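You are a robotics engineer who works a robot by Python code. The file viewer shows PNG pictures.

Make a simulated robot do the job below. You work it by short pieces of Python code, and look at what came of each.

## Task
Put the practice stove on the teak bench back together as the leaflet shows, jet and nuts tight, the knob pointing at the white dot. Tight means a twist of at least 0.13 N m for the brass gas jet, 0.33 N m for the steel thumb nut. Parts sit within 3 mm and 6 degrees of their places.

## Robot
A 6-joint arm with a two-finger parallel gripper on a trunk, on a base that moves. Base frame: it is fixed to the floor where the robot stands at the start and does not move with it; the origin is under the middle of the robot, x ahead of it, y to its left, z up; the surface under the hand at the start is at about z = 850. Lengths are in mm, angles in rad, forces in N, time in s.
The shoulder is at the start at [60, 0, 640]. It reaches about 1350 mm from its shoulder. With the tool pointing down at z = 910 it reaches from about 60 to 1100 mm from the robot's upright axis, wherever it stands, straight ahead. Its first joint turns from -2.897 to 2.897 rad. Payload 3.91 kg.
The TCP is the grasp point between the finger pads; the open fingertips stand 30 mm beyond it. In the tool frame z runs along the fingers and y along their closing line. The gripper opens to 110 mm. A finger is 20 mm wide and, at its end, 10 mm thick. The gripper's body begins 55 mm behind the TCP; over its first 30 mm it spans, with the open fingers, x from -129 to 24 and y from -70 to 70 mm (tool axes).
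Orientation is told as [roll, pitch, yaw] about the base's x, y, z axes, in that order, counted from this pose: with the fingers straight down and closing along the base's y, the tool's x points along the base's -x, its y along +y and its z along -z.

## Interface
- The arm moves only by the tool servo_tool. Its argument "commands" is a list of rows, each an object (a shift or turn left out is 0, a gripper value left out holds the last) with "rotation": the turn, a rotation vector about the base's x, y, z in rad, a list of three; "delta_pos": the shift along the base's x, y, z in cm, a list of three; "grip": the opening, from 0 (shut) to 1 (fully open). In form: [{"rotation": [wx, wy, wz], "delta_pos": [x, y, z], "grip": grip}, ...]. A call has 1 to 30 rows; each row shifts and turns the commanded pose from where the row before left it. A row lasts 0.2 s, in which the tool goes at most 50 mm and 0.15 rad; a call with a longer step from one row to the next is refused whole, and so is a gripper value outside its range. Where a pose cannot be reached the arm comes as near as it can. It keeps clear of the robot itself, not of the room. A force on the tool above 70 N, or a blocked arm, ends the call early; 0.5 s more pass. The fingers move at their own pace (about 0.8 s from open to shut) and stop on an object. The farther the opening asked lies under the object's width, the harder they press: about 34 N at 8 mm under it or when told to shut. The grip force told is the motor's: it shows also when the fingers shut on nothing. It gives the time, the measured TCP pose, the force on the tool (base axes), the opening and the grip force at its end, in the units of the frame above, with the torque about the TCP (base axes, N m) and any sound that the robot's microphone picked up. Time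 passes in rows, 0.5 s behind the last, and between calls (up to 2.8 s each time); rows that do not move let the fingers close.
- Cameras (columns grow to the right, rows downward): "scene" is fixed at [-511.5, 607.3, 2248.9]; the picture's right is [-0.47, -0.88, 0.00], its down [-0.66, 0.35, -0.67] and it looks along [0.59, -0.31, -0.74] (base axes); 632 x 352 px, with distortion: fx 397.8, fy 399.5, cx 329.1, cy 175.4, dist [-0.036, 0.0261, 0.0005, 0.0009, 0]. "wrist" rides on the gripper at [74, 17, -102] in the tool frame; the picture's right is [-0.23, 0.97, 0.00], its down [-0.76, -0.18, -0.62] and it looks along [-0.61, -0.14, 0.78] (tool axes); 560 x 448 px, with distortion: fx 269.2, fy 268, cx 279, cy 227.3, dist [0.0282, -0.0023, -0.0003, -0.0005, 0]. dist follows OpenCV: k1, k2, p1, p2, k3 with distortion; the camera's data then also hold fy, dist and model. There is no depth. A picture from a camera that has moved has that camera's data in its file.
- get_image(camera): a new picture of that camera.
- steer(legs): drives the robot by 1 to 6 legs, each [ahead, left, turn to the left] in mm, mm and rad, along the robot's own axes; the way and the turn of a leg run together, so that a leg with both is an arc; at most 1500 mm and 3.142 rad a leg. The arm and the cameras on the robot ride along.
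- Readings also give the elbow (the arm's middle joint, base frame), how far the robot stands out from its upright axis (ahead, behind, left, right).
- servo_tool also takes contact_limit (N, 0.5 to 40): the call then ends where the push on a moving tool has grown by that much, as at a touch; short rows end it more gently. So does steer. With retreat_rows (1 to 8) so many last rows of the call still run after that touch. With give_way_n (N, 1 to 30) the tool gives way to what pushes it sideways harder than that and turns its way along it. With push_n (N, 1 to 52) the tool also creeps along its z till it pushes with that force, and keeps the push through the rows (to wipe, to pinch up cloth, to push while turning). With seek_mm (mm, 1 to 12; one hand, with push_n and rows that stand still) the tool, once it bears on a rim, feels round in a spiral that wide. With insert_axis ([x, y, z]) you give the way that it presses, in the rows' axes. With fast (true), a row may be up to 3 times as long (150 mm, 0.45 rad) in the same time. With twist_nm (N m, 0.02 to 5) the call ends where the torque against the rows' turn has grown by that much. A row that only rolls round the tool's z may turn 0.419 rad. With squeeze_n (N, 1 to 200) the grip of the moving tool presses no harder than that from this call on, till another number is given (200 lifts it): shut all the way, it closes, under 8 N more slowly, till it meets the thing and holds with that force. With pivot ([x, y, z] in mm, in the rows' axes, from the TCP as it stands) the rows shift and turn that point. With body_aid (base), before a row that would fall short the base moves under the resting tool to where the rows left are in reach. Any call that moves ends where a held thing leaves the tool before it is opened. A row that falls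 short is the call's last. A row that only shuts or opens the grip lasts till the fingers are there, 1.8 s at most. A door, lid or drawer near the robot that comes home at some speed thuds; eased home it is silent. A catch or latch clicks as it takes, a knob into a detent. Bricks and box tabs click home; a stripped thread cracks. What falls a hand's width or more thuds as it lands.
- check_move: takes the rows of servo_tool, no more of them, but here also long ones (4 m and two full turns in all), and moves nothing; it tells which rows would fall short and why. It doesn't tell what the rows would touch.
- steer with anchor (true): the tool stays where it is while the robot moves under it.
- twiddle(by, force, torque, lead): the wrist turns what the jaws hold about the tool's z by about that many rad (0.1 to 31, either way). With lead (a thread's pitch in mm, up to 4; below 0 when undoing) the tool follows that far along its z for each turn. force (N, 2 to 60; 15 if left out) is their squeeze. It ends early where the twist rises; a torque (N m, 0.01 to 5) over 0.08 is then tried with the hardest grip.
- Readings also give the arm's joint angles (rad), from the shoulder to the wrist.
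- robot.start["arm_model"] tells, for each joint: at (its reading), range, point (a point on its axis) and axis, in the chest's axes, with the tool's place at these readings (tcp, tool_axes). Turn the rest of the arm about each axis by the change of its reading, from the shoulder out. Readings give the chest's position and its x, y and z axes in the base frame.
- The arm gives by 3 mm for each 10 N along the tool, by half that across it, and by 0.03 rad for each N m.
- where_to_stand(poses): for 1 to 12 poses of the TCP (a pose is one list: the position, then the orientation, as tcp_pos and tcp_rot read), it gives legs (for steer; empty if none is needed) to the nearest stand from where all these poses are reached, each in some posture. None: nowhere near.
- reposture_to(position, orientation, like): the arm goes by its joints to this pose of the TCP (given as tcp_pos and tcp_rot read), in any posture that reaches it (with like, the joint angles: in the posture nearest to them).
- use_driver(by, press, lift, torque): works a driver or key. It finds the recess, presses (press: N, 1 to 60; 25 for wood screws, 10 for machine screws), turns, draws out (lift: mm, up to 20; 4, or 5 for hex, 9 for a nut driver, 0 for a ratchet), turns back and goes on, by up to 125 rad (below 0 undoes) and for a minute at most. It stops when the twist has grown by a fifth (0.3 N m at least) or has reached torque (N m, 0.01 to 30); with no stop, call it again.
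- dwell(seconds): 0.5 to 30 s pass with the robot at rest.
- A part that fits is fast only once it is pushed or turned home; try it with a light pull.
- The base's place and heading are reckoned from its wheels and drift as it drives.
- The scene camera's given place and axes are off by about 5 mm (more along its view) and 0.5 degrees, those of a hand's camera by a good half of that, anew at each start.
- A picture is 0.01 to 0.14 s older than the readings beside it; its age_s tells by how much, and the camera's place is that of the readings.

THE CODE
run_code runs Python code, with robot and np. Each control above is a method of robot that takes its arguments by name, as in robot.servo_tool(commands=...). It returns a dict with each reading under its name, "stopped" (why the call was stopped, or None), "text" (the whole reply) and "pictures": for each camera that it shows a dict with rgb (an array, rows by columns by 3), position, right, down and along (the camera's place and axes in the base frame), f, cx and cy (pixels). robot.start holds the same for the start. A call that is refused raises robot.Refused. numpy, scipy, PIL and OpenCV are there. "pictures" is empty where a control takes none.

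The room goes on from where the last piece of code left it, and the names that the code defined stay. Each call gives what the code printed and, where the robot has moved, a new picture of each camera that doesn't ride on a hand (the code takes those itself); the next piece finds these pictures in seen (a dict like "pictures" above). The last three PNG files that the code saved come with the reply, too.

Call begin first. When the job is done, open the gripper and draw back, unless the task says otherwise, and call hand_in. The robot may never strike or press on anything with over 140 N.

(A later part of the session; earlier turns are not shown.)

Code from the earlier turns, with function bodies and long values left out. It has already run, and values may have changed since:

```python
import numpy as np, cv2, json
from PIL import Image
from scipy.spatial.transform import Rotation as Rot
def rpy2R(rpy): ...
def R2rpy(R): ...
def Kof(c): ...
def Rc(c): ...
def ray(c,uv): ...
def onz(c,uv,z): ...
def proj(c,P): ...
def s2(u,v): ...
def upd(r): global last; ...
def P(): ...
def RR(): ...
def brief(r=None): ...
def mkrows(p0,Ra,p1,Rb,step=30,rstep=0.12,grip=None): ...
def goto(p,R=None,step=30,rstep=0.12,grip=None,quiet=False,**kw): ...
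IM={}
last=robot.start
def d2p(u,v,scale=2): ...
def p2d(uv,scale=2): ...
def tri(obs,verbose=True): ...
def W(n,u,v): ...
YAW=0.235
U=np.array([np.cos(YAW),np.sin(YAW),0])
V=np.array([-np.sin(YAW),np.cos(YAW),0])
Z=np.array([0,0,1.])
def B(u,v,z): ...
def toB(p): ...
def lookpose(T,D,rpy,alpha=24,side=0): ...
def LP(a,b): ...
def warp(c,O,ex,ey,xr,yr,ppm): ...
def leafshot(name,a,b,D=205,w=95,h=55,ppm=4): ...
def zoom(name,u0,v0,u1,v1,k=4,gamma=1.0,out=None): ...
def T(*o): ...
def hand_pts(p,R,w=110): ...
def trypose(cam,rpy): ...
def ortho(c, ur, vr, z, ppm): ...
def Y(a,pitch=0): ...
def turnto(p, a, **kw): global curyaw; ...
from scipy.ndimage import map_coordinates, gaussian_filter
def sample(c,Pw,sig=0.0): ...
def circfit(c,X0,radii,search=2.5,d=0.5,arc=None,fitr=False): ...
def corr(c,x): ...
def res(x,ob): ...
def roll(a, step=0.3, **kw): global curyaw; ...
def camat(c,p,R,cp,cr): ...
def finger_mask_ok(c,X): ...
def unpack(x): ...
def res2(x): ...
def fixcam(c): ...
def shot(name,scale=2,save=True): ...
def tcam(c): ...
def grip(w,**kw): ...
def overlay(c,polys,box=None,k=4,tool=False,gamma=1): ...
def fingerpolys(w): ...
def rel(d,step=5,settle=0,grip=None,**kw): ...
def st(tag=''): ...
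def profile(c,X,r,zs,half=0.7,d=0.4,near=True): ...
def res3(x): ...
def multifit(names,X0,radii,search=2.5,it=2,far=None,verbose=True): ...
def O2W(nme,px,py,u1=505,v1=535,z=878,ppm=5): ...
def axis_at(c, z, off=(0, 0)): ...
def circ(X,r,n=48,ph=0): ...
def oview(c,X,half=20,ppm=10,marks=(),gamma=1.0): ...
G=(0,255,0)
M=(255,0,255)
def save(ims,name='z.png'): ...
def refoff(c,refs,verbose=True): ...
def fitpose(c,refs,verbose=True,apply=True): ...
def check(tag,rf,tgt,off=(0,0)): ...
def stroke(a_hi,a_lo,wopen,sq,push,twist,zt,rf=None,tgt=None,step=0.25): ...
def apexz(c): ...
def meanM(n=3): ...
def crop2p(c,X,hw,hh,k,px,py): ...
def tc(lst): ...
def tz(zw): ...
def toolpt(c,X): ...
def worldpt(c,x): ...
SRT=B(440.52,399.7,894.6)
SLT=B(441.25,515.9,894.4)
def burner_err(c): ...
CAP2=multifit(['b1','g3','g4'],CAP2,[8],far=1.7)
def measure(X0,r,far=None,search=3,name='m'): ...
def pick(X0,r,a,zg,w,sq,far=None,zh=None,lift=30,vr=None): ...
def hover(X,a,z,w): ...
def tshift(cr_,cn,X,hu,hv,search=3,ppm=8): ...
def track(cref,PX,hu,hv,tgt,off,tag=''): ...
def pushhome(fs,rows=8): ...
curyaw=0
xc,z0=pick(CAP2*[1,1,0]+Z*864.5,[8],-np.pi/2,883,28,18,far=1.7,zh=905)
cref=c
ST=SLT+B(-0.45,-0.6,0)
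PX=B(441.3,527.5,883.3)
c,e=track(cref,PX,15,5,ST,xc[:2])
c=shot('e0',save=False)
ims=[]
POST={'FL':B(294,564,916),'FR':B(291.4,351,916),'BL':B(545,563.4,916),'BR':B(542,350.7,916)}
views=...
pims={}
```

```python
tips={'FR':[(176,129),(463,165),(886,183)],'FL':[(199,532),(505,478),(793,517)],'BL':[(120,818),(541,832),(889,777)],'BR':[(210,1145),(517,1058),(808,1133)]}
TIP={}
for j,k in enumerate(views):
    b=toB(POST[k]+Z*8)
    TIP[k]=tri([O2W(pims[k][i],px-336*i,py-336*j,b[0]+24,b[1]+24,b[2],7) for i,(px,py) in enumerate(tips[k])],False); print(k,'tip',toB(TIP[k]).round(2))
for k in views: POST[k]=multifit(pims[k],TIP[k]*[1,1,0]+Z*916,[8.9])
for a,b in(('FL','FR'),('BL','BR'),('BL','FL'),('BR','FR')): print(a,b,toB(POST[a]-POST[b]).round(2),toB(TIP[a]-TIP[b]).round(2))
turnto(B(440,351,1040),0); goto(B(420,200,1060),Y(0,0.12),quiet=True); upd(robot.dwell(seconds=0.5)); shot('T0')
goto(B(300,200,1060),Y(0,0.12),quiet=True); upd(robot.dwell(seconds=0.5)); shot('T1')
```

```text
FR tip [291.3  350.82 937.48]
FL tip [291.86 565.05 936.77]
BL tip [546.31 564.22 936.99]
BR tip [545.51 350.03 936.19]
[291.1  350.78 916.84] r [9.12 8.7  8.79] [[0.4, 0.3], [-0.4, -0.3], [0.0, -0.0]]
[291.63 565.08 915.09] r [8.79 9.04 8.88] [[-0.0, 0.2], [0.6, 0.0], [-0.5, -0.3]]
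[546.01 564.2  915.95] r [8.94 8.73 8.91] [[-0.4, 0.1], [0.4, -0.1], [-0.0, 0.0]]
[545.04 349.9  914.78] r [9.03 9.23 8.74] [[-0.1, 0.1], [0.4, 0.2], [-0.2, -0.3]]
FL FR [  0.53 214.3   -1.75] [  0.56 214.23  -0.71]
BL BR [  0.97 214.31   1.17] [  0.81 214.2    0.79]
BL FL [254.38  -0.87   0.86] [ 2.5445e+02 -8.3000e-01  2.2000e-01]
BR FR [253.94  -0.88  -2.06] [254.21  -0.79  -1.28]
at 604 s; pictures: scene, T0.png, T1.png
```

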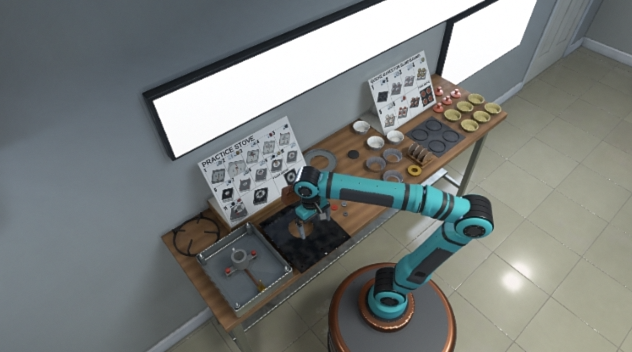

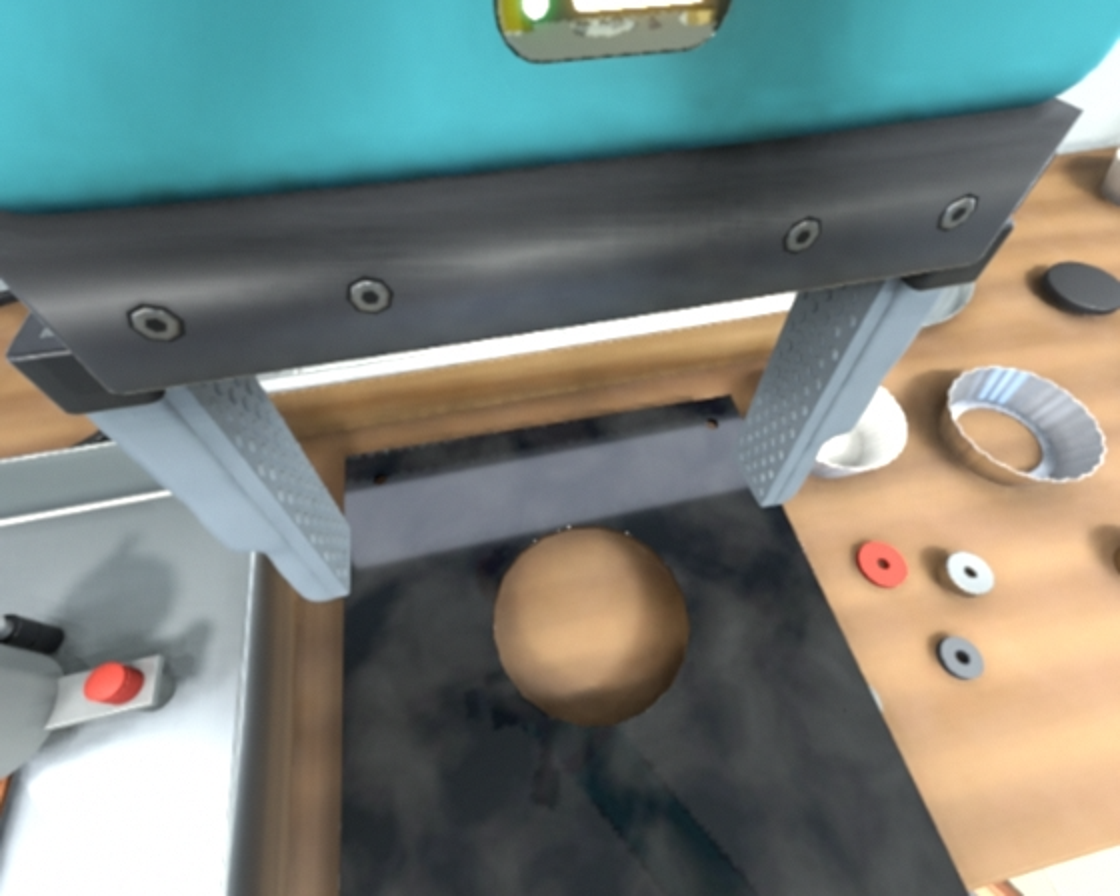

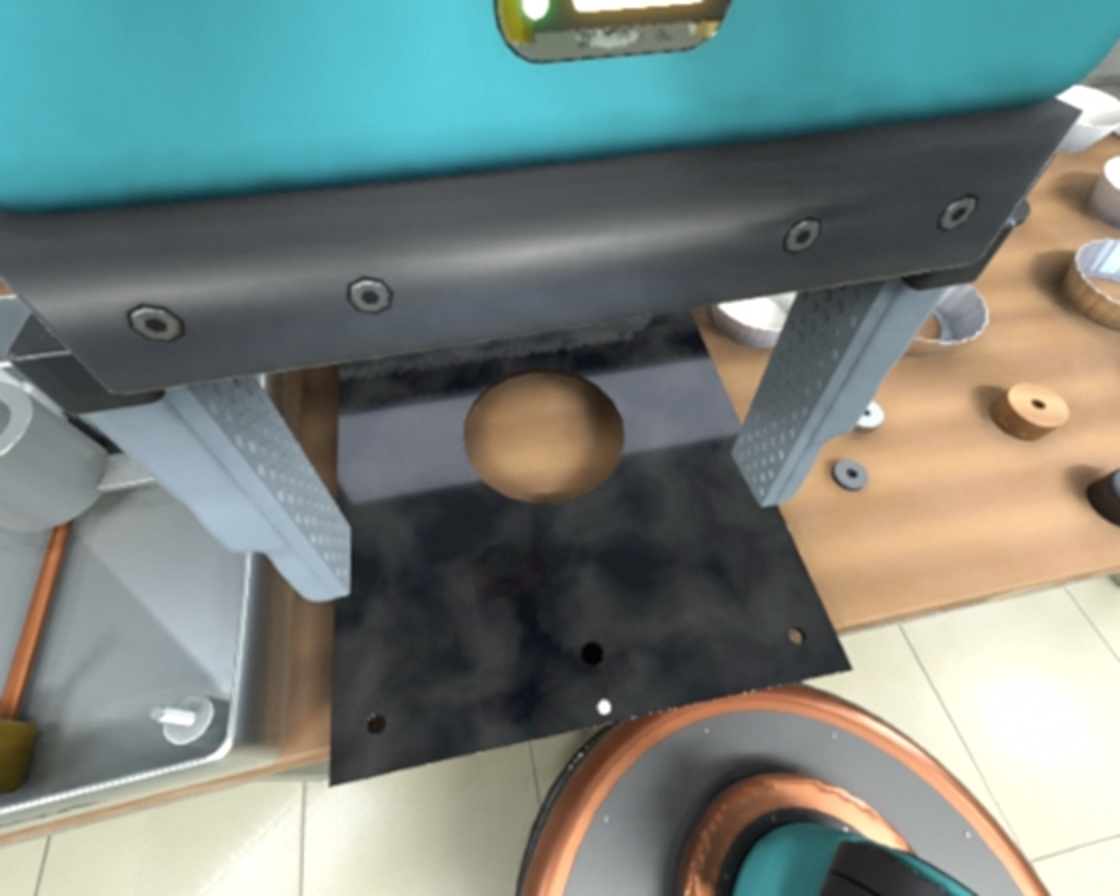

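```python
ZP=878.0
PH={}
for k,(nme,u,v) in dict(BL=('T0',380,478),BR=('T0',712,423),FL=('T1',376,723),FR=('T1',795,636),K=('T1',592,653),D=('T1',604,707)).items():
    PH[k]=onz(IM[nme],d2p(u,v),ZP); print(k,toB(PH[k]).round(1))
for k,(nme,u,v) in dict(BL=('T0',346,456),BR=('T0',730,394),FL=('T1',329,786),FR=('T1',851,669)).items(): print('corner',k,toB(onz(IM[nme],d2p(u,v),ZP)).round(1))
X0=onz(IM['T0'],d2p(591,622),ZP); print(toB(X0))
rr=np.arange(44,60,0.5); print([(r,round(circfit(IM['T0'],X0,[r],2)[1],1)) for r in rr[::2]])
BIG=multifit(['T0','T1','o2','p2','p3'],X0,[52],search=4)
```

```text
BL [531.5 280.5 878. ]
BR [524.9  67.5 878. ]
FL [277.5 288.4 878. ]
FR [270.7  76.7 878. ]
K [285.  181.6 878. ]
D [260.1 182.1 878. ]
corner BL [551.9 299.9 878. ]
corner BR [544.5  46.6 878. ]
corner FL [257.3 309.3 878. ]
corner FR [250.3  56.4 878. ]
[419.86865155 177.9022667  878.        ]
[(np.float64(44.0), np.float64(2.4)), (np.float64(45.0), np.float64(2.7)), (np.float64(46.0), np.float64(2.8)), (np.float64(47.0), np.float64(3.5)), (np.float64(48.0), np.float64(3.6)), (np.float64(49.0), np.float64(3.7)), (np.float64(50.0), np.float64(4.3)), (np.float64(51.0), np.float64(4.5)), (np.float64(52.0), np.float64(3.5)), (np.float64(53.0), np.float64(3.0)), (np.float64(54.0), np.float64(2.8)), (np.float64(55.0), np.float64(2.7)), (np.float64(56.0), np.float64(2.6)), (np.float64(57.0), np.float64(2.7)), (np.float64(58.0), np.float64(2.1)), (np.float64(59.0), np.float64(2.0))]
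[423.36 177.47 876.58] r [50.77 51.56 51.42 51.33 51.88] [[-0.5, 0.2], [-0.4, 0.1], [0.1, -0.3], [0.3, 0.1], [0.6, -0.0]]
at 604 s; pictures: none, as the robot has not moved
```

```python
PA=-0.029
def rot2(a): return Rot.from_rotvec([0,0,a]).as_matrix()
GP=BIG+rot2(PA)@B(0,-89.3,0)
hover(GP,PA,925,92); c=shot('T2')
X,sc=circfit(c,BIG,[51.5],2.5,arc=(YAW-2.6,YAW+2.6)); print(toB(X),sc)
save([ortho(c,(340,500),(20,240),877.5,4)])
```

```text
[423.9251302  176.99823177 876.57875446] 4.92421681766566
at 608 s; pictures: scene, T2.png, z.png
```

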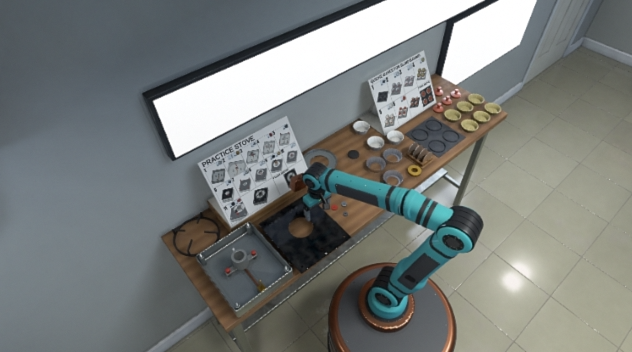

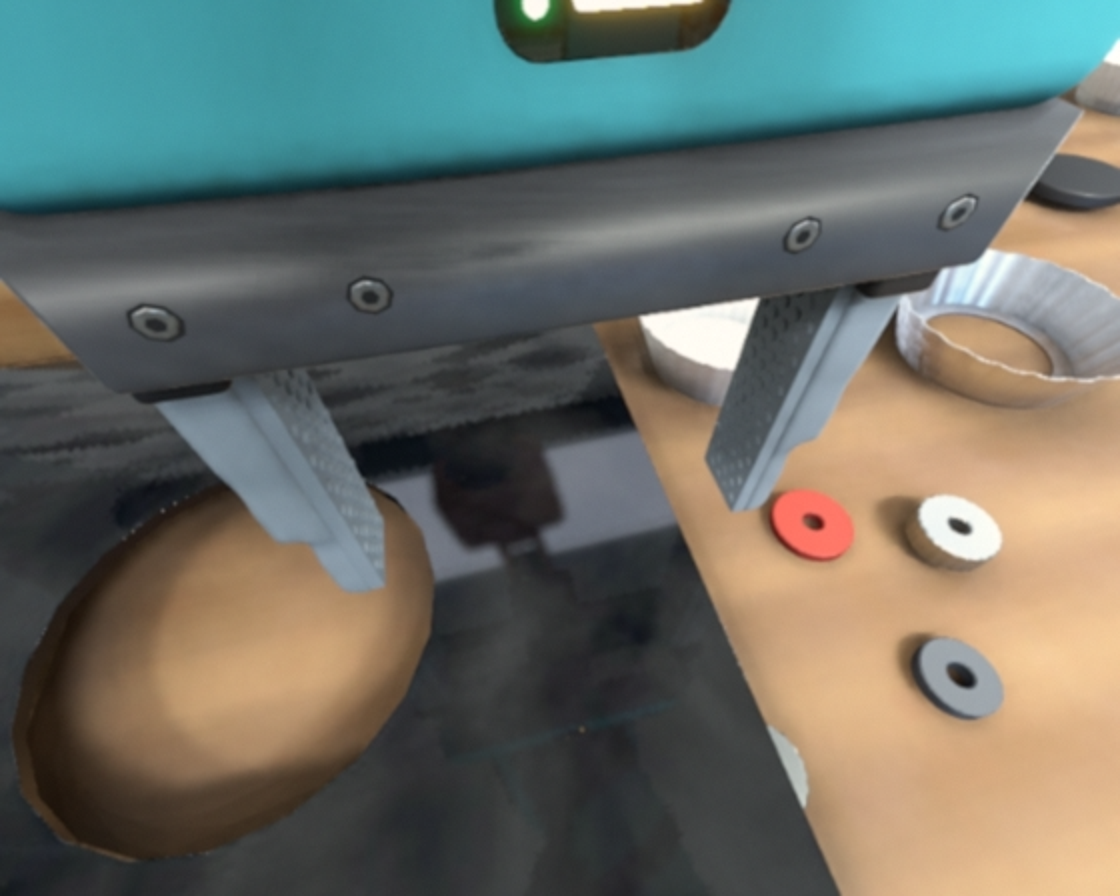

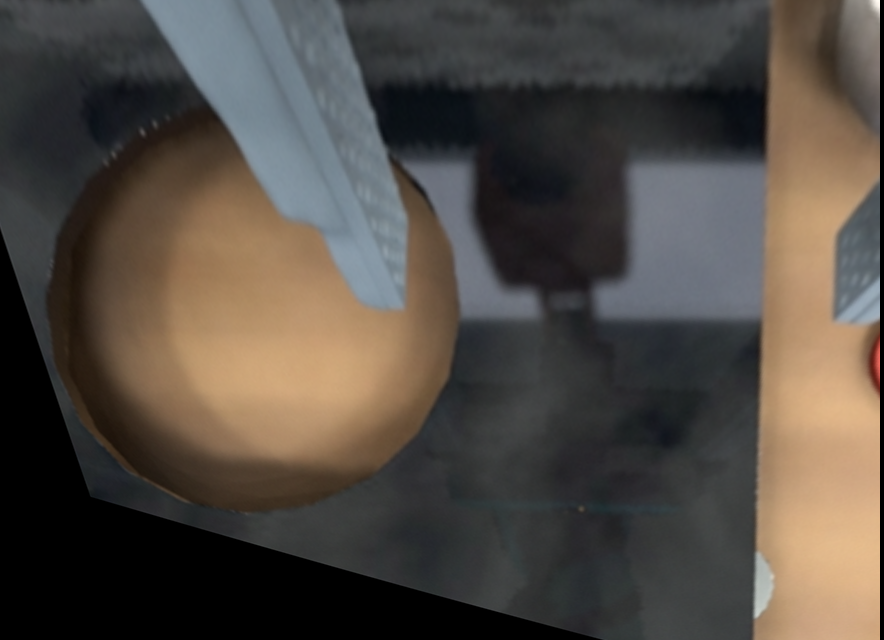

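```python
def edgefit(c,v0,z,ur=(350,490),w=6):
    us=np.arange(ur[0],ur[1],2.0); vs=np.arange(-w,w,0.1); out=[]
    for u_ in us:
        vc=v0(u_); Pw=np.array([B(u_,vc+x,z) for x in vs]); uv=proj(c,Pw[len(vs)//2])
        if not(3<uv[0]<556 and 3<uv[1]<280): continue
        I=sample(c,Pw).sum(-1); g=-np.gradient(gaussian_filter(I,3)); k=np.argmax(g); out.append((u_,vc+vs[k],g[k]))
    out=np.array(out); ok=out[:,2]>0.4*np.median(out[:,2])
    for _ in range(3):
        pf=np.polyfit(out[ok,0],out[ok,1],1); res_=out[:,1]-np.polyval(pf,out[:,0]); ok=ok&(np.abs(res_)<max(0.2,2.5*np.median(np.abs(res_[ok]))))
    return pf,ok.sum(),res_[ok].std()
pf,n_,sd=edgefit(c,lambda u:49.5-0.03*(u-421),877.5); print(pf,n_,sd)
tg=B(421.3,87.5,0); e=(axis_at(c,877)-tg)*[1,1,0]; print(toB(e))
rel(-e+Z*(897.5-c['p'][2]),step=3,settle=1,contact_limit=5); st()
grip(0,squeeze_n=200); upd(robot.dwell(seconds=0.5)); st('grip'); c=shot('T3',save=False)
for i in range(4):
    rel([0,0,2.5],step=1.25,settle=3); st('lift'); print('   ',last['mean force'])
c=shot('T4')
```

```text
[-2.73954617e-02  6.11516184e+01] 50 0.07740031776943249
[0.46239382 0.29958829 0.        ]
 B [421.   87.2 897.3] rot [-0.004 -0.006 -0.03 ] F [-1.  -1.   0.5] M [ 0.02 -0.01  0.  ] w 92.7 gf 0.1 | 
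grip B [420.2  88.2 897.1] rot [-0.008 -0.01  -0.033] F [0.3 0.9 1.1] M [-0.28  0.1   0.01] w 76.7 gf 34.2 | 
lift B [419.4  88.6 896.5] rot [-0.014 -0.011 -0.033] F [ 1.2 -0.3 -4.1] M [-0.11 -0.04 -0.02] w 76.7 gf 33.8 | 
    [0.04, 0.38, -4.46]
lift B [419.7  88.4 898.9] rot [-0.023 -0.009 -0.031] F [ 0.7  0.8 -6.1] M [-0.51 -0.02  0.02] w 76.7 gf 34.3 | 
    [0.09, -0.31, -6.93]
lift B [420.5  87.8 901.8] rot [-0.029 -0.013 -0.032] F [ 0.4 -0.4 -7.2] M [-0.63 -0.1   0.  ] w 76.8 gf 34.1 | 
    [-0.1, -0.16, -7.57]
lift B [421.3  88.4 903.1] rot [-0.029 -0.013 -0.032] F [ 0.3 -0.6 -6.8] M [-0.64 -0.11  0.03] w 76.8 gf 33.9 | 
    [-0.26, -0.03, -7.64]
at 617 s; pictures: scene, T4.png
```

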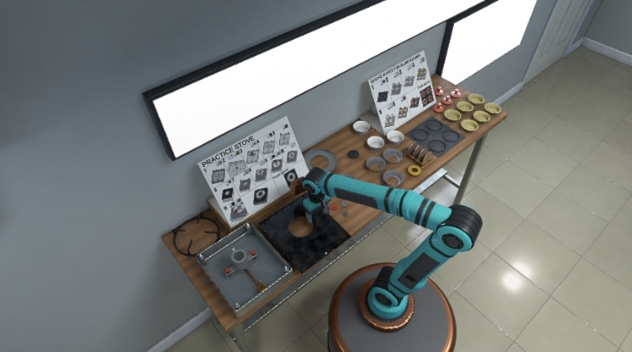

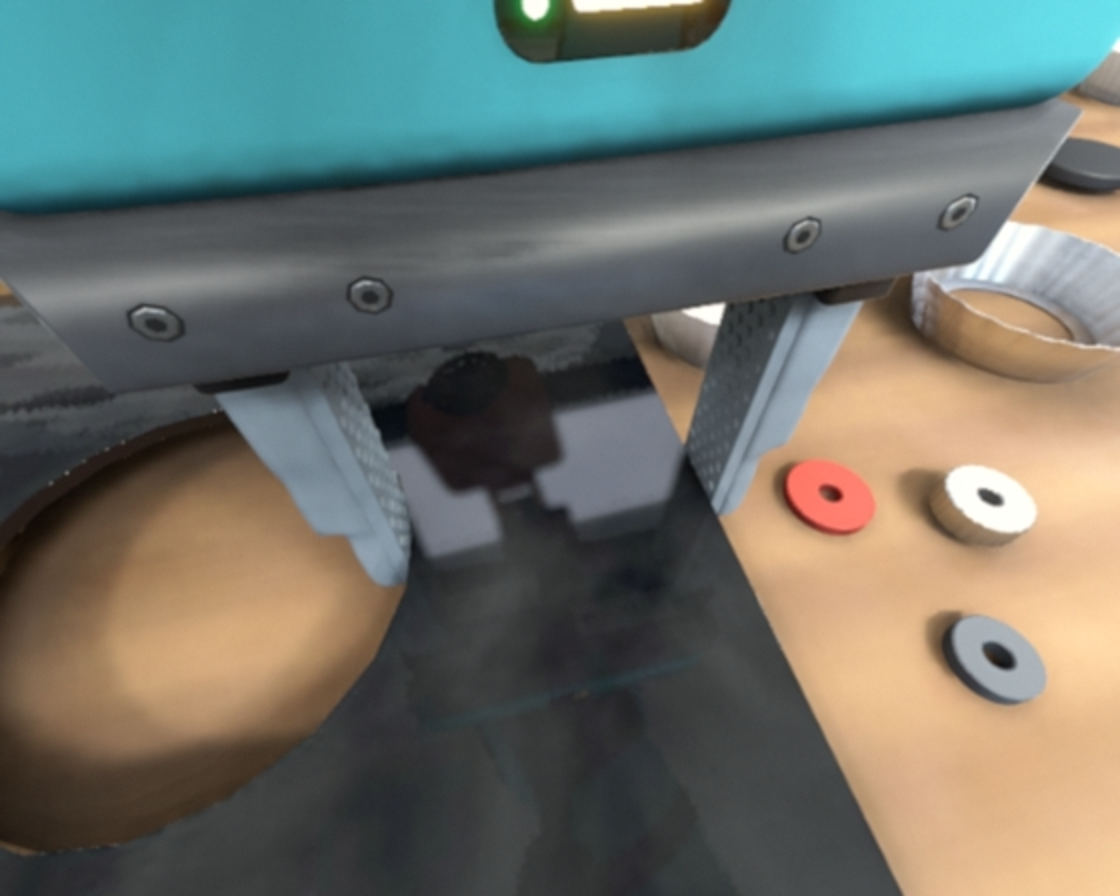

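```python
def level(a=None,dz=0):
    Rt=Y(curyaw if a is None else a); rv=Rot.from_matrix(Rt@RR().T).as_rotvec()
    upd(robot.servo_tool(commands=[{'rotation':(rv/2).tolist(),'delta_pos':[0,0,dz/20]}]*2+[{'delta_pos':[0,0,0]}]*2))
level(PA,4); st('level'); c=shot('T5',save=False)
upd(robot.dwell(seconds=8)); st('8s'); print(last['mean force']); c=shot('T6',save=False)
ims=[]
for k in('T3','T4','T5','T6'):
    ims.append(warp(tcam(IM[k]),np.array([0,0,19.7]),np.array([0,-1,0.]),np.array([-1,0,0.]),(-150,60),(-75,60),3.6))
for im in ims:
    for x in range(0,im.shape[1],72): im[::6,x]=(0,255,0)
    for y in range(0,im.shape[0],72): im[y,::6]=(0,255,0)
Image.fromarray(np.vstack([np.hstack(ims[:2]),np.hstack(ims[2:])])).save('z.png')
```

```text
level B [420.6  87.  910.8] rot [ 0.018  0.004 -0.025] F [-0.4  0.3 -8.1] M [-0.74 -0.17 -0.01] w 76.8 gf 34.2 | 
8s B [420.9  87.  910.7] rot [ 0.02   0.001 -0.025] F [-0.1 -0.6 -7.2] M [-0.73 -0.13  0.02] w 76.7 gf 34.4 | 
[-0.04, 0.02, -7.98]
at 626 s; pictures: scene, z.png
```

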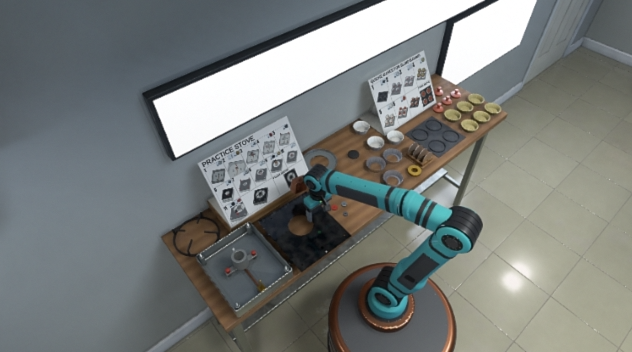

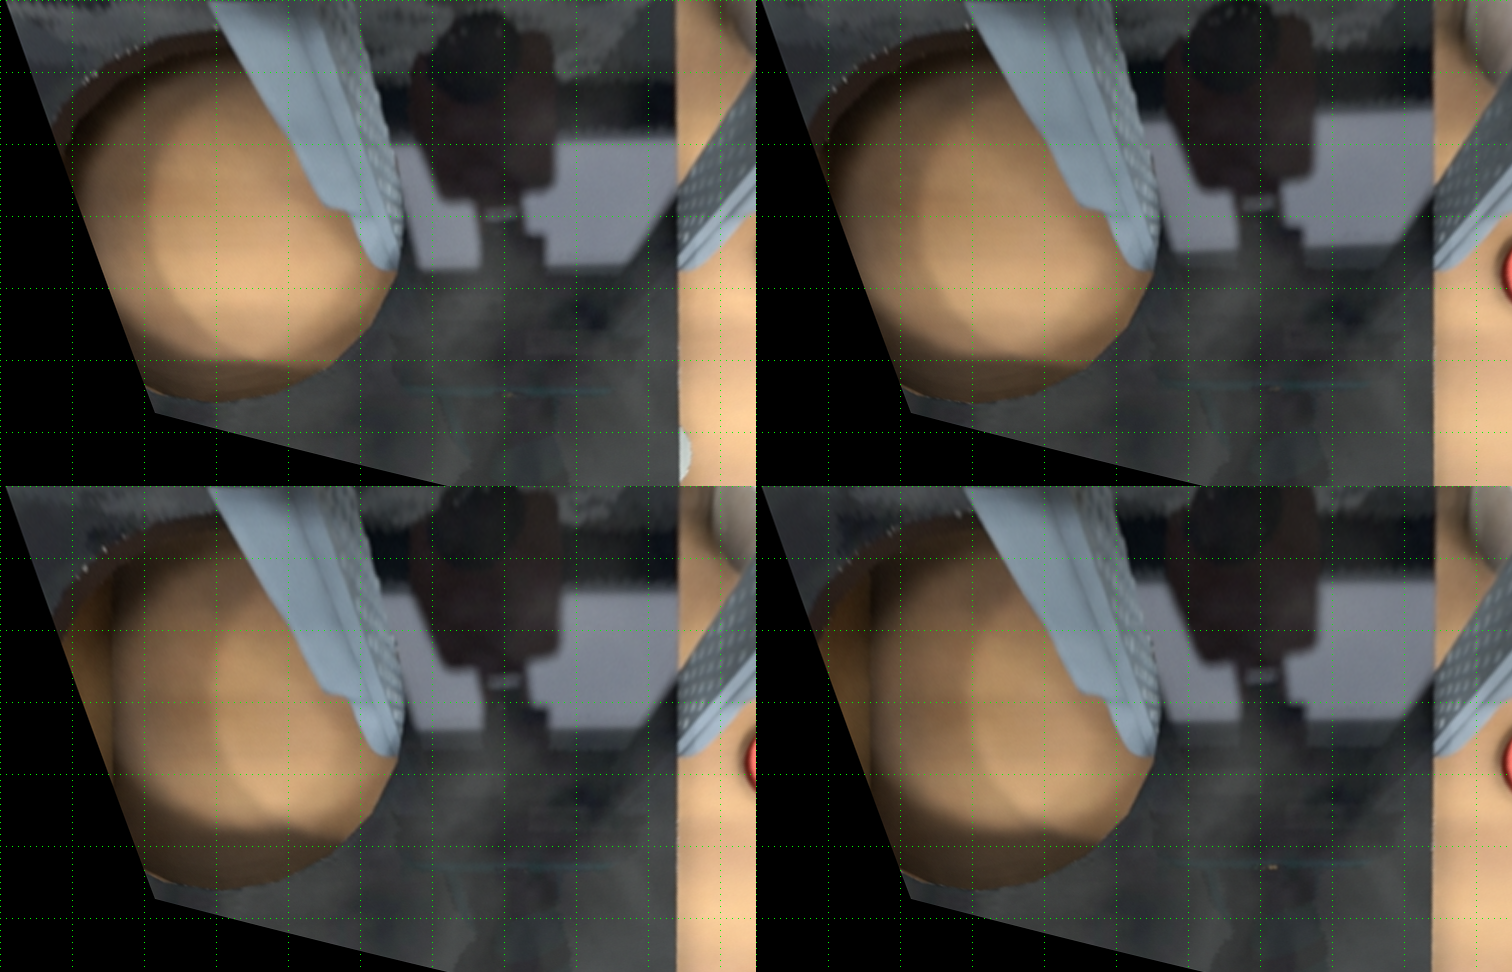

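```python
PLATE_HOME=P().copy()
def tilt(ru,rv,d=(0,0,0),n=3,settle=0):
    w=U*ru+V*rv
    return upd(robot.servo_tool(commands=[{'rotation':(w/n).tolist(),'delta_pos':(np.asarray(d,float)/n/10).tolist()}]*n+[{'delta_pos':[0,0,0]}]*settle))
tilt(-0.01,0.06,(0,0,15)); rel([0,0,95],step=12); st()
sc1=robot.get_image(camera='scene')['pictures']['scene']
rel(B(-40,290,0),step=20,settle=1); st(); c=shot('U1')
Image.fromarray(sc1['rgb']).crop((230,160,370,290)).resize((980,910),Image.BICUBIC).save('s.png')
```

```text
B [ 422.3   87.2 1020.6] rot [ 0.012  0.06  -0.024] F [-0.3  0.2 -7.7] M [-0.73 -0.14  0.05] w 76.7 gf 33.5 | 
 B [ 380.9  378.9 1020.2] rot [ 0.013  0.062 -0.025] F [ 0.5 -0.7 -7.5] M [-0.73 -0.21 -0.02] w 76.8 gf 33.2 |
at 633 s; pictures: scene, U1.png, s.png
```

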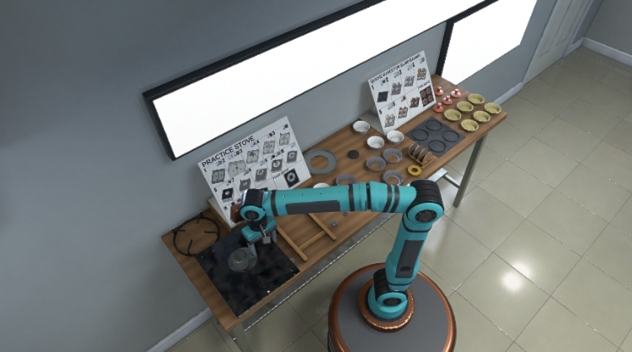

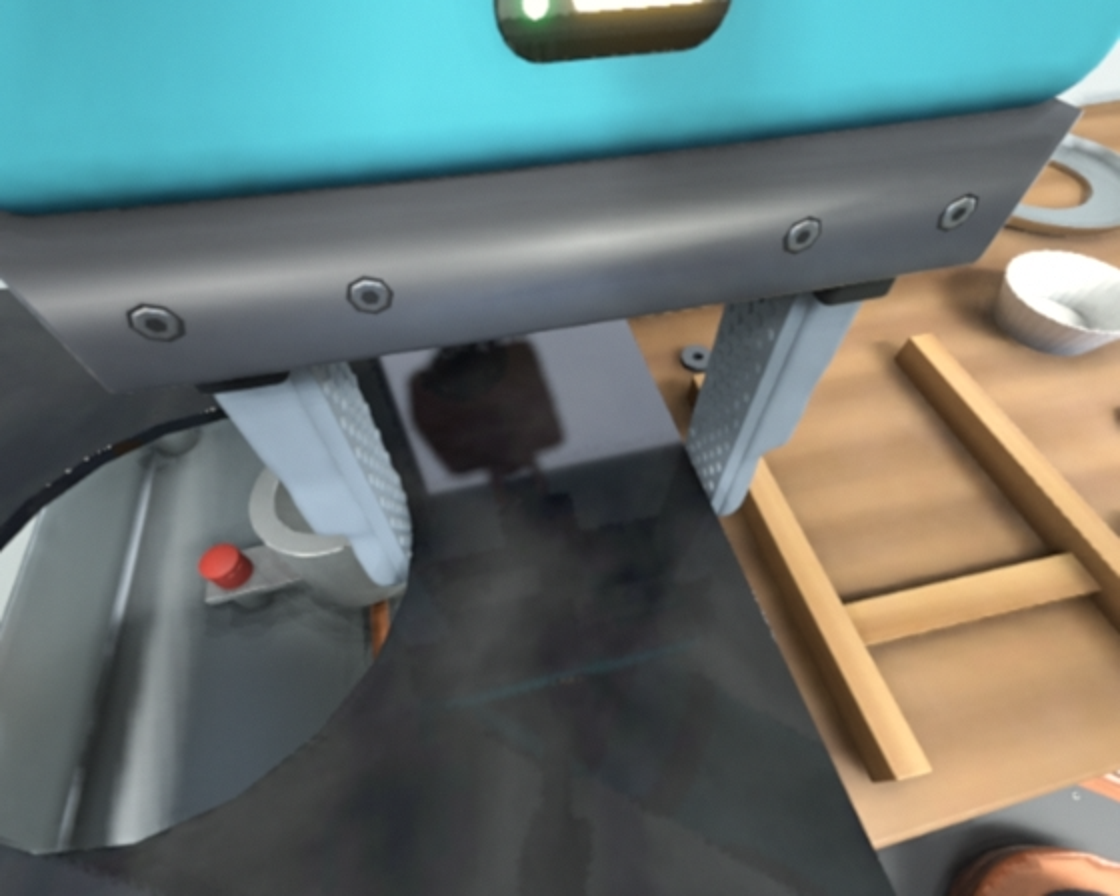

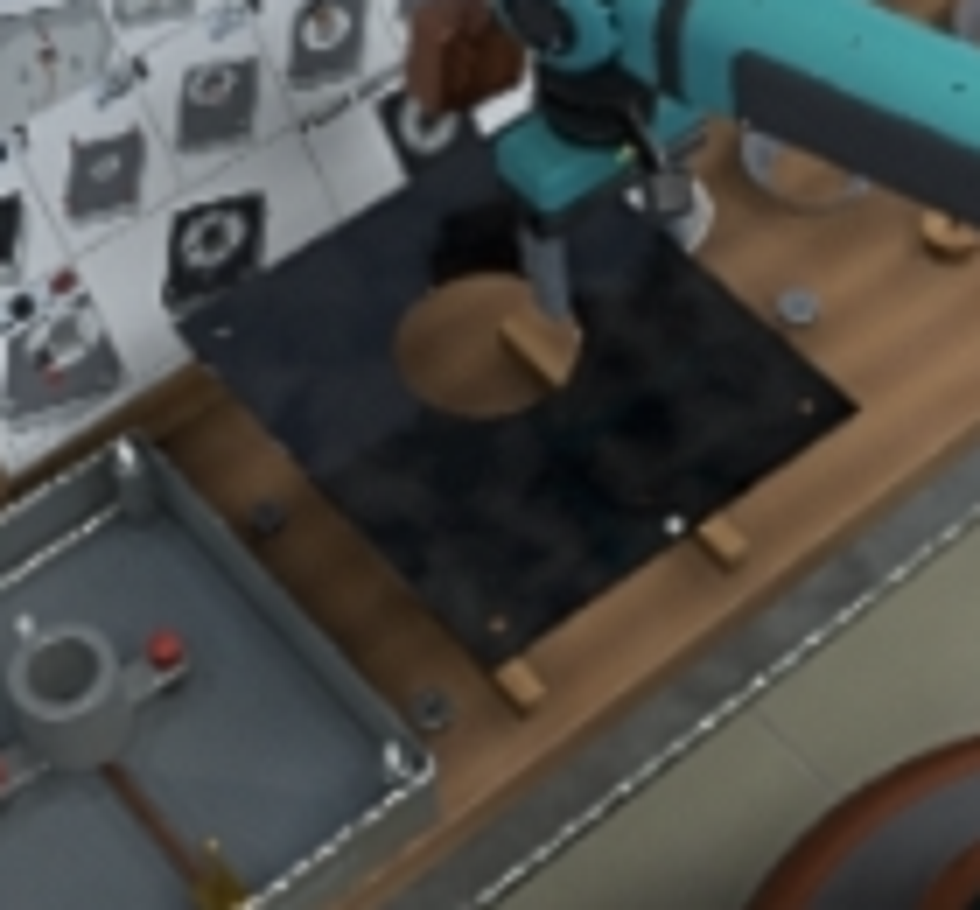

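```python
print('washer',toB(onz(c,d2p(694,356),855)).round(0),'scene washer',toB(onz(sc1,(230+267/7-.43,160+517/7-.43),855)).round(0),'nut',toB(onz(sc1,(230+430/7-.43,160+708/7-.43),860)).round(0))
for n_,(u,v) in dict(Lf1=(897,779),Lf2=(931,771),Rb1=(912,337),Rb2=(930,334),Lb=(697,378),R=(1110,585),L2=(765,460)).items(): print(n_,toB(onz(c,d2p(u,v),874)).round(0))
sc2=seen['scene']
rel(B(70,50,15),step=20,settle=1); st(); c=shot('U2')
rel(B(-90,-10,0),step=20,settle=1); c=shot('U3',save=False)
sc3=robot.get_image(camera='scene')['pictures']['scene']
Image.fromarray(np.hstack([np.array(Image.fromarray(s_['rgb']).crop((250,160,370,280)).resize((840,840),Image.BICUBIC)) for s_ in(sc2,sc3)])).save('s.png')
```

```text
washer [542. 241. 855.] scene washer [509. 288. 855.] nut [341. 295. 860.]
Lf1 [294. 265. 874.]
Lf2 [293. 251. 874.]
Rb1 [505. 110. 874.]
Rb2 [505.  97. 874.]
Lb [508. 257. 874.]
R [338. 124. 874.]
L2 [442. 245. 874.]
 B [ 450.7  428.  1035.2] rot [ 0.01   0.062 -0.022] F [ 0.4 -0.6 -7.9] M [-0.73 -0.2   0.  ] w 76.7 gf 34.4 |
at 637 s; pictures: scene, U2.png, s.png
```

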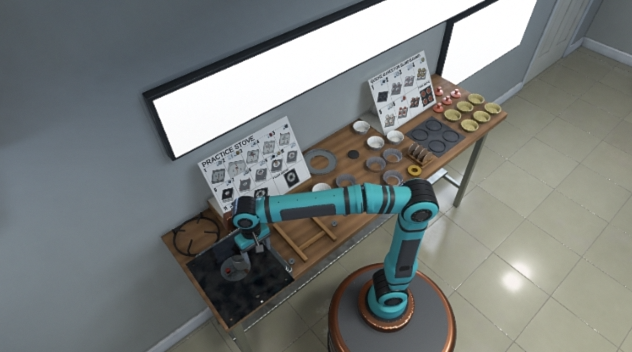

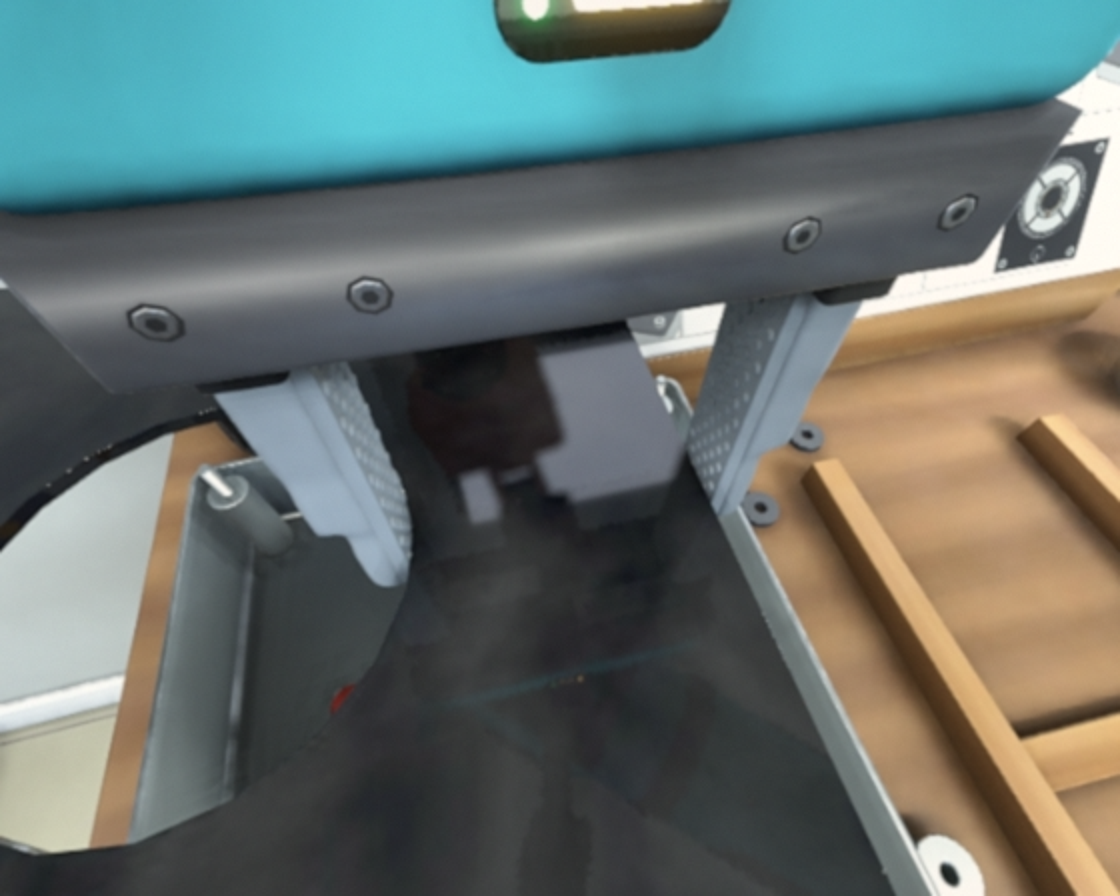

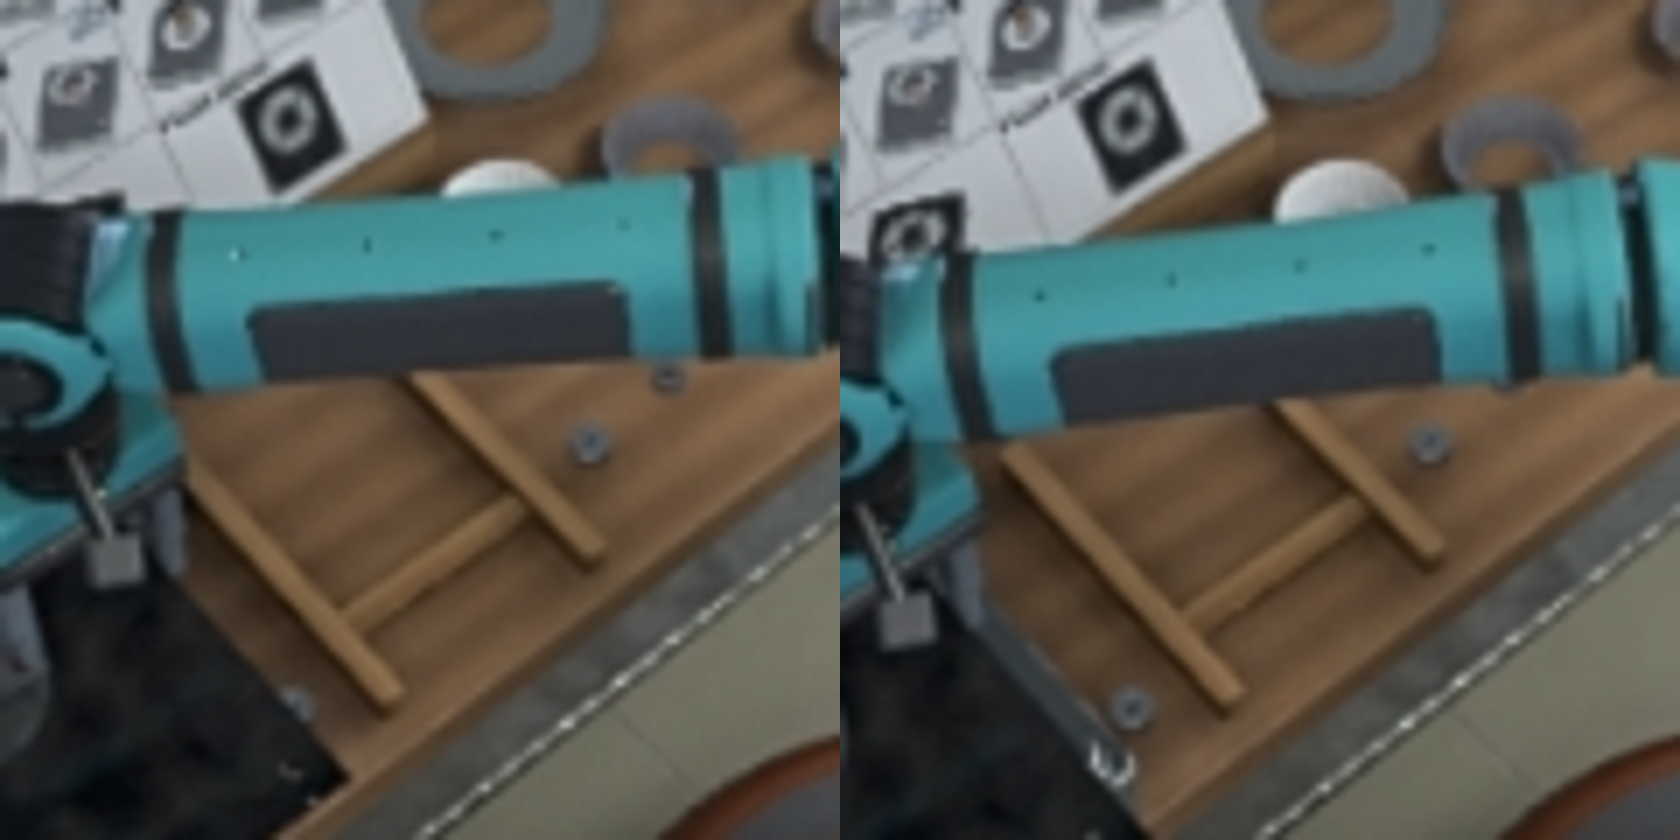

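```python
WA=T(('U2',808,436),('U1',694,356)); print(toB(onz(IM['U2'],d2p(808,436),855)).round(1),toB(onz(IM['U2'],d2p(761,509),855)).round(1),toB(onz(IM['U2'],d2p(949,873),862)).round(1))
ims=[ortho(IM[k],(260,620),(-60,360),853,1.5) for k in('U1','U2','U3')]
save(ims)
Image.fromarray(IM['U3']['rgb']).rotate(180).resize((1120,896),Image.BICUBIC).save('U3.png')
```

```text
[535.  245.3 863.3] [[-0.1, 0.1], [0.1, -0.1]]
[539.6 239.2 855. ] [498.6 292.6 855. ] [330.8 300.2 862. ]
at 637 s; pictures: z.png, U3.png
```

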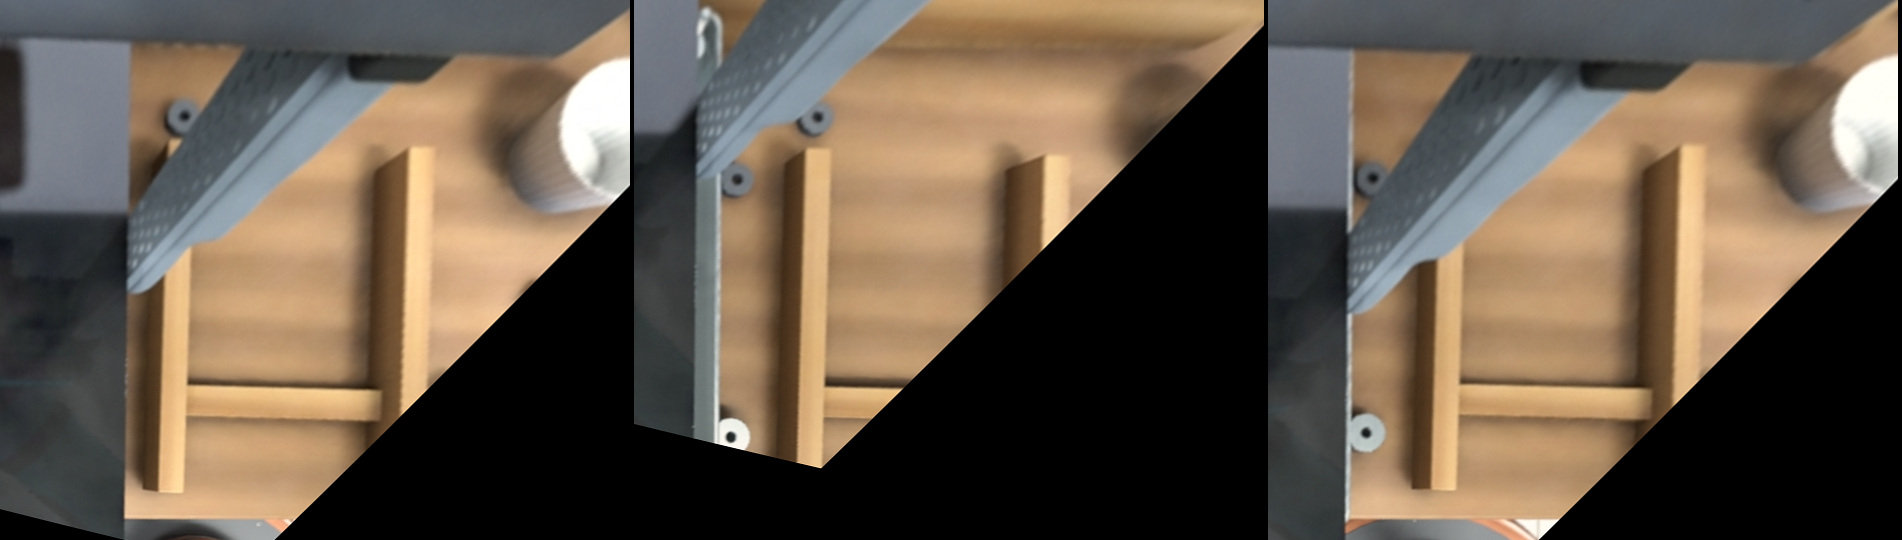

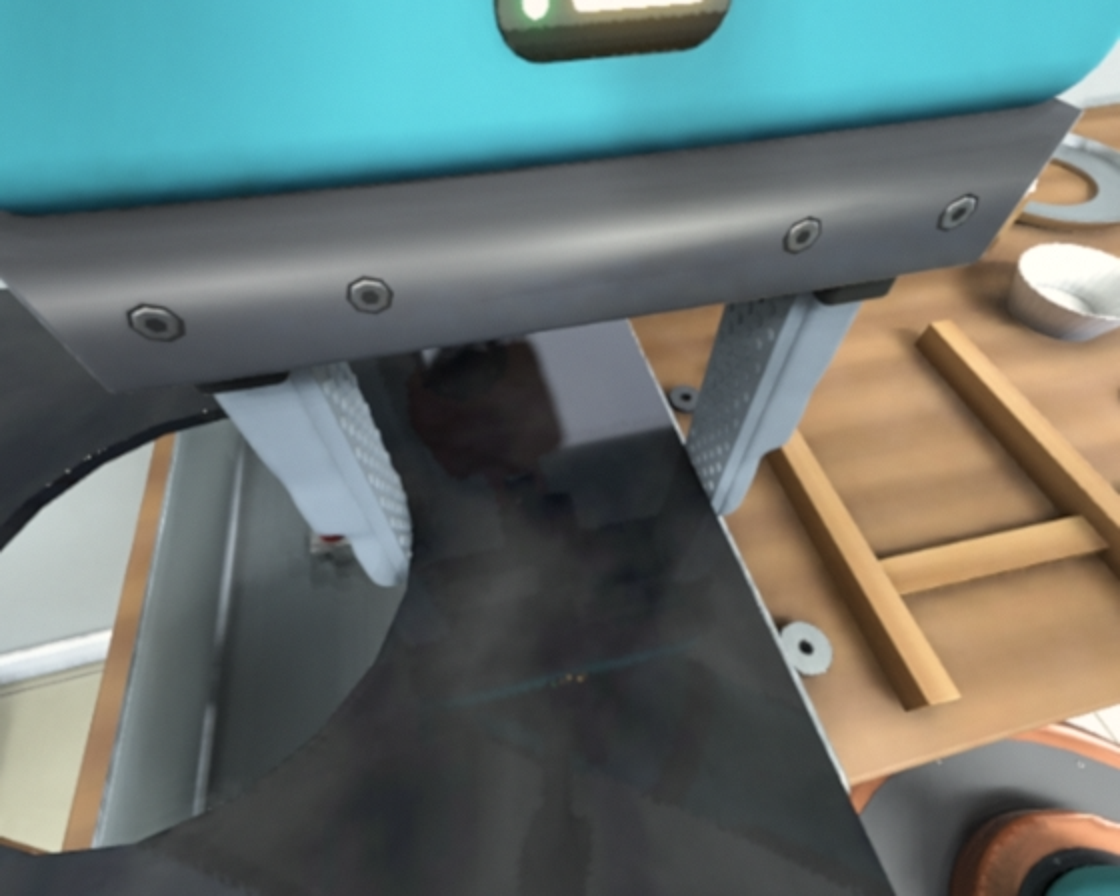

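```python
b=toB(P()); rel(B(395-b[0],200-b[1],-10),step=20)
dA=0.2-(last['tcp_rot'][2]-YAW); b=toB(P())
upd(robot.servo_tool(commands=[{'rotation':[0,0,dA/8],'delta_pos':(B(395-b[0],83-b[1],0)/80).tolist()}]*8+[{'delta_pos':[0,0,0]}])); curyaw=0.2; st()
b=toB(P()); rel(B(395-b[0],83-b[1],935-b[2]),step=12,settle=1); st(); c=shot('U4')
```

```text
B [ 395.9   83.8 1026.3] rot [0.014 0.061 0.2  ] F [ 0.1  0.8 -8.3] M [-0.68 -0.34 -0.02] w 76.7 gf 33.9 | 
 B [395.   82.  935.5] rot [0.014 0.061 0.2  ] F [ 0.5 -0.5 -8.6] M [-0.66 -0.36  0.01] w 76.7 gf 34.3 |
at 644 s; pictures: scene, U4.png
```

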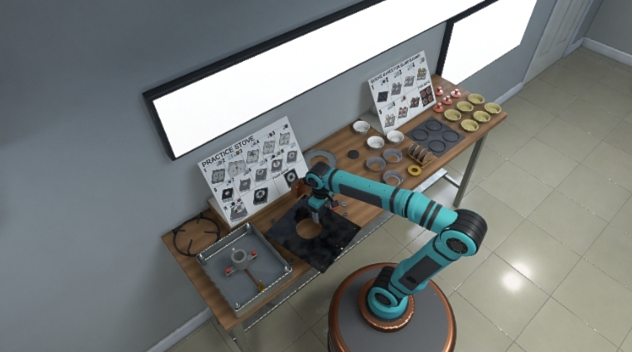

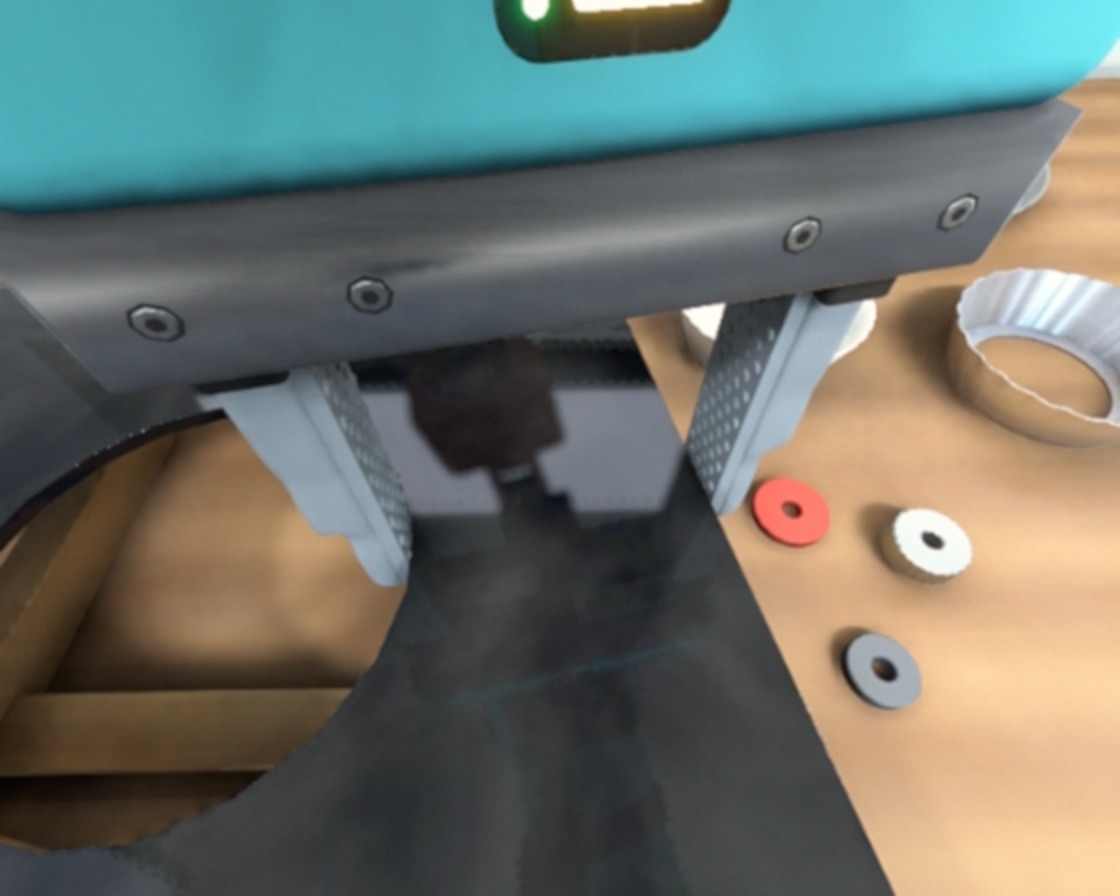

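```python
rel(B(0,1.5,-22),step=4,contact_limit=3); st()
if not last['stopped']: rel([0,0,-22],step=1,contact_limit=3); st()
for i in range(8):
    upd(robot.dwell(seconds=0.5)); f=last['mean force'][2]; st('F %.1f'%f)
    if f>-1.5: break
    m=toB(np.array(last['moment']))
    tilt(np.clip(m[0]*0.012,-0.01,0.01),-0.004,(0,0,-1.0),n=1,settle=1)
c=shot('U5')
```

```text
B [395.3  83.4 912.1] rot [0.014 0.061 0.2  ] F [ 0.  -0.3 -7.9] M [-0.66 -0.34 -0.01] w 76.7 gf 33.6 | 
 B [393.9  84.1 897.1] rot [0.013 0.06  0.197] F [-0.7  0.1 -6.7] M [-0.65 -0.13  0.  ] w 76.8 gf 33.9 | stopped in row 19: the force on the tool changed by as much as was ask
F -6.0 B [394.5  84.7 897.5] rot [0.011 0.065 0.198] F [ 0.8 -0.7 -7.1] M [-0.67 -0.5  -0.07] w 76.8 gf 33.9 | 
F -3.5 B [395.2  83.6 896.1] rot [0.011 0.068 0.199] F [-1.1  0.5 -4.3] M [-0.54 -0.03  0.05] w 76.7 gf 33.7 | 
F -0.5 B [395.2  83.3 896.1] rot [0.013 0.068 0.198] F [ 0.6  1.4 -0.4] M [-0.4   0.   -0.01] w 76.7 gf 34.1 |
at 653 s; pictures: scene, U5.png
```

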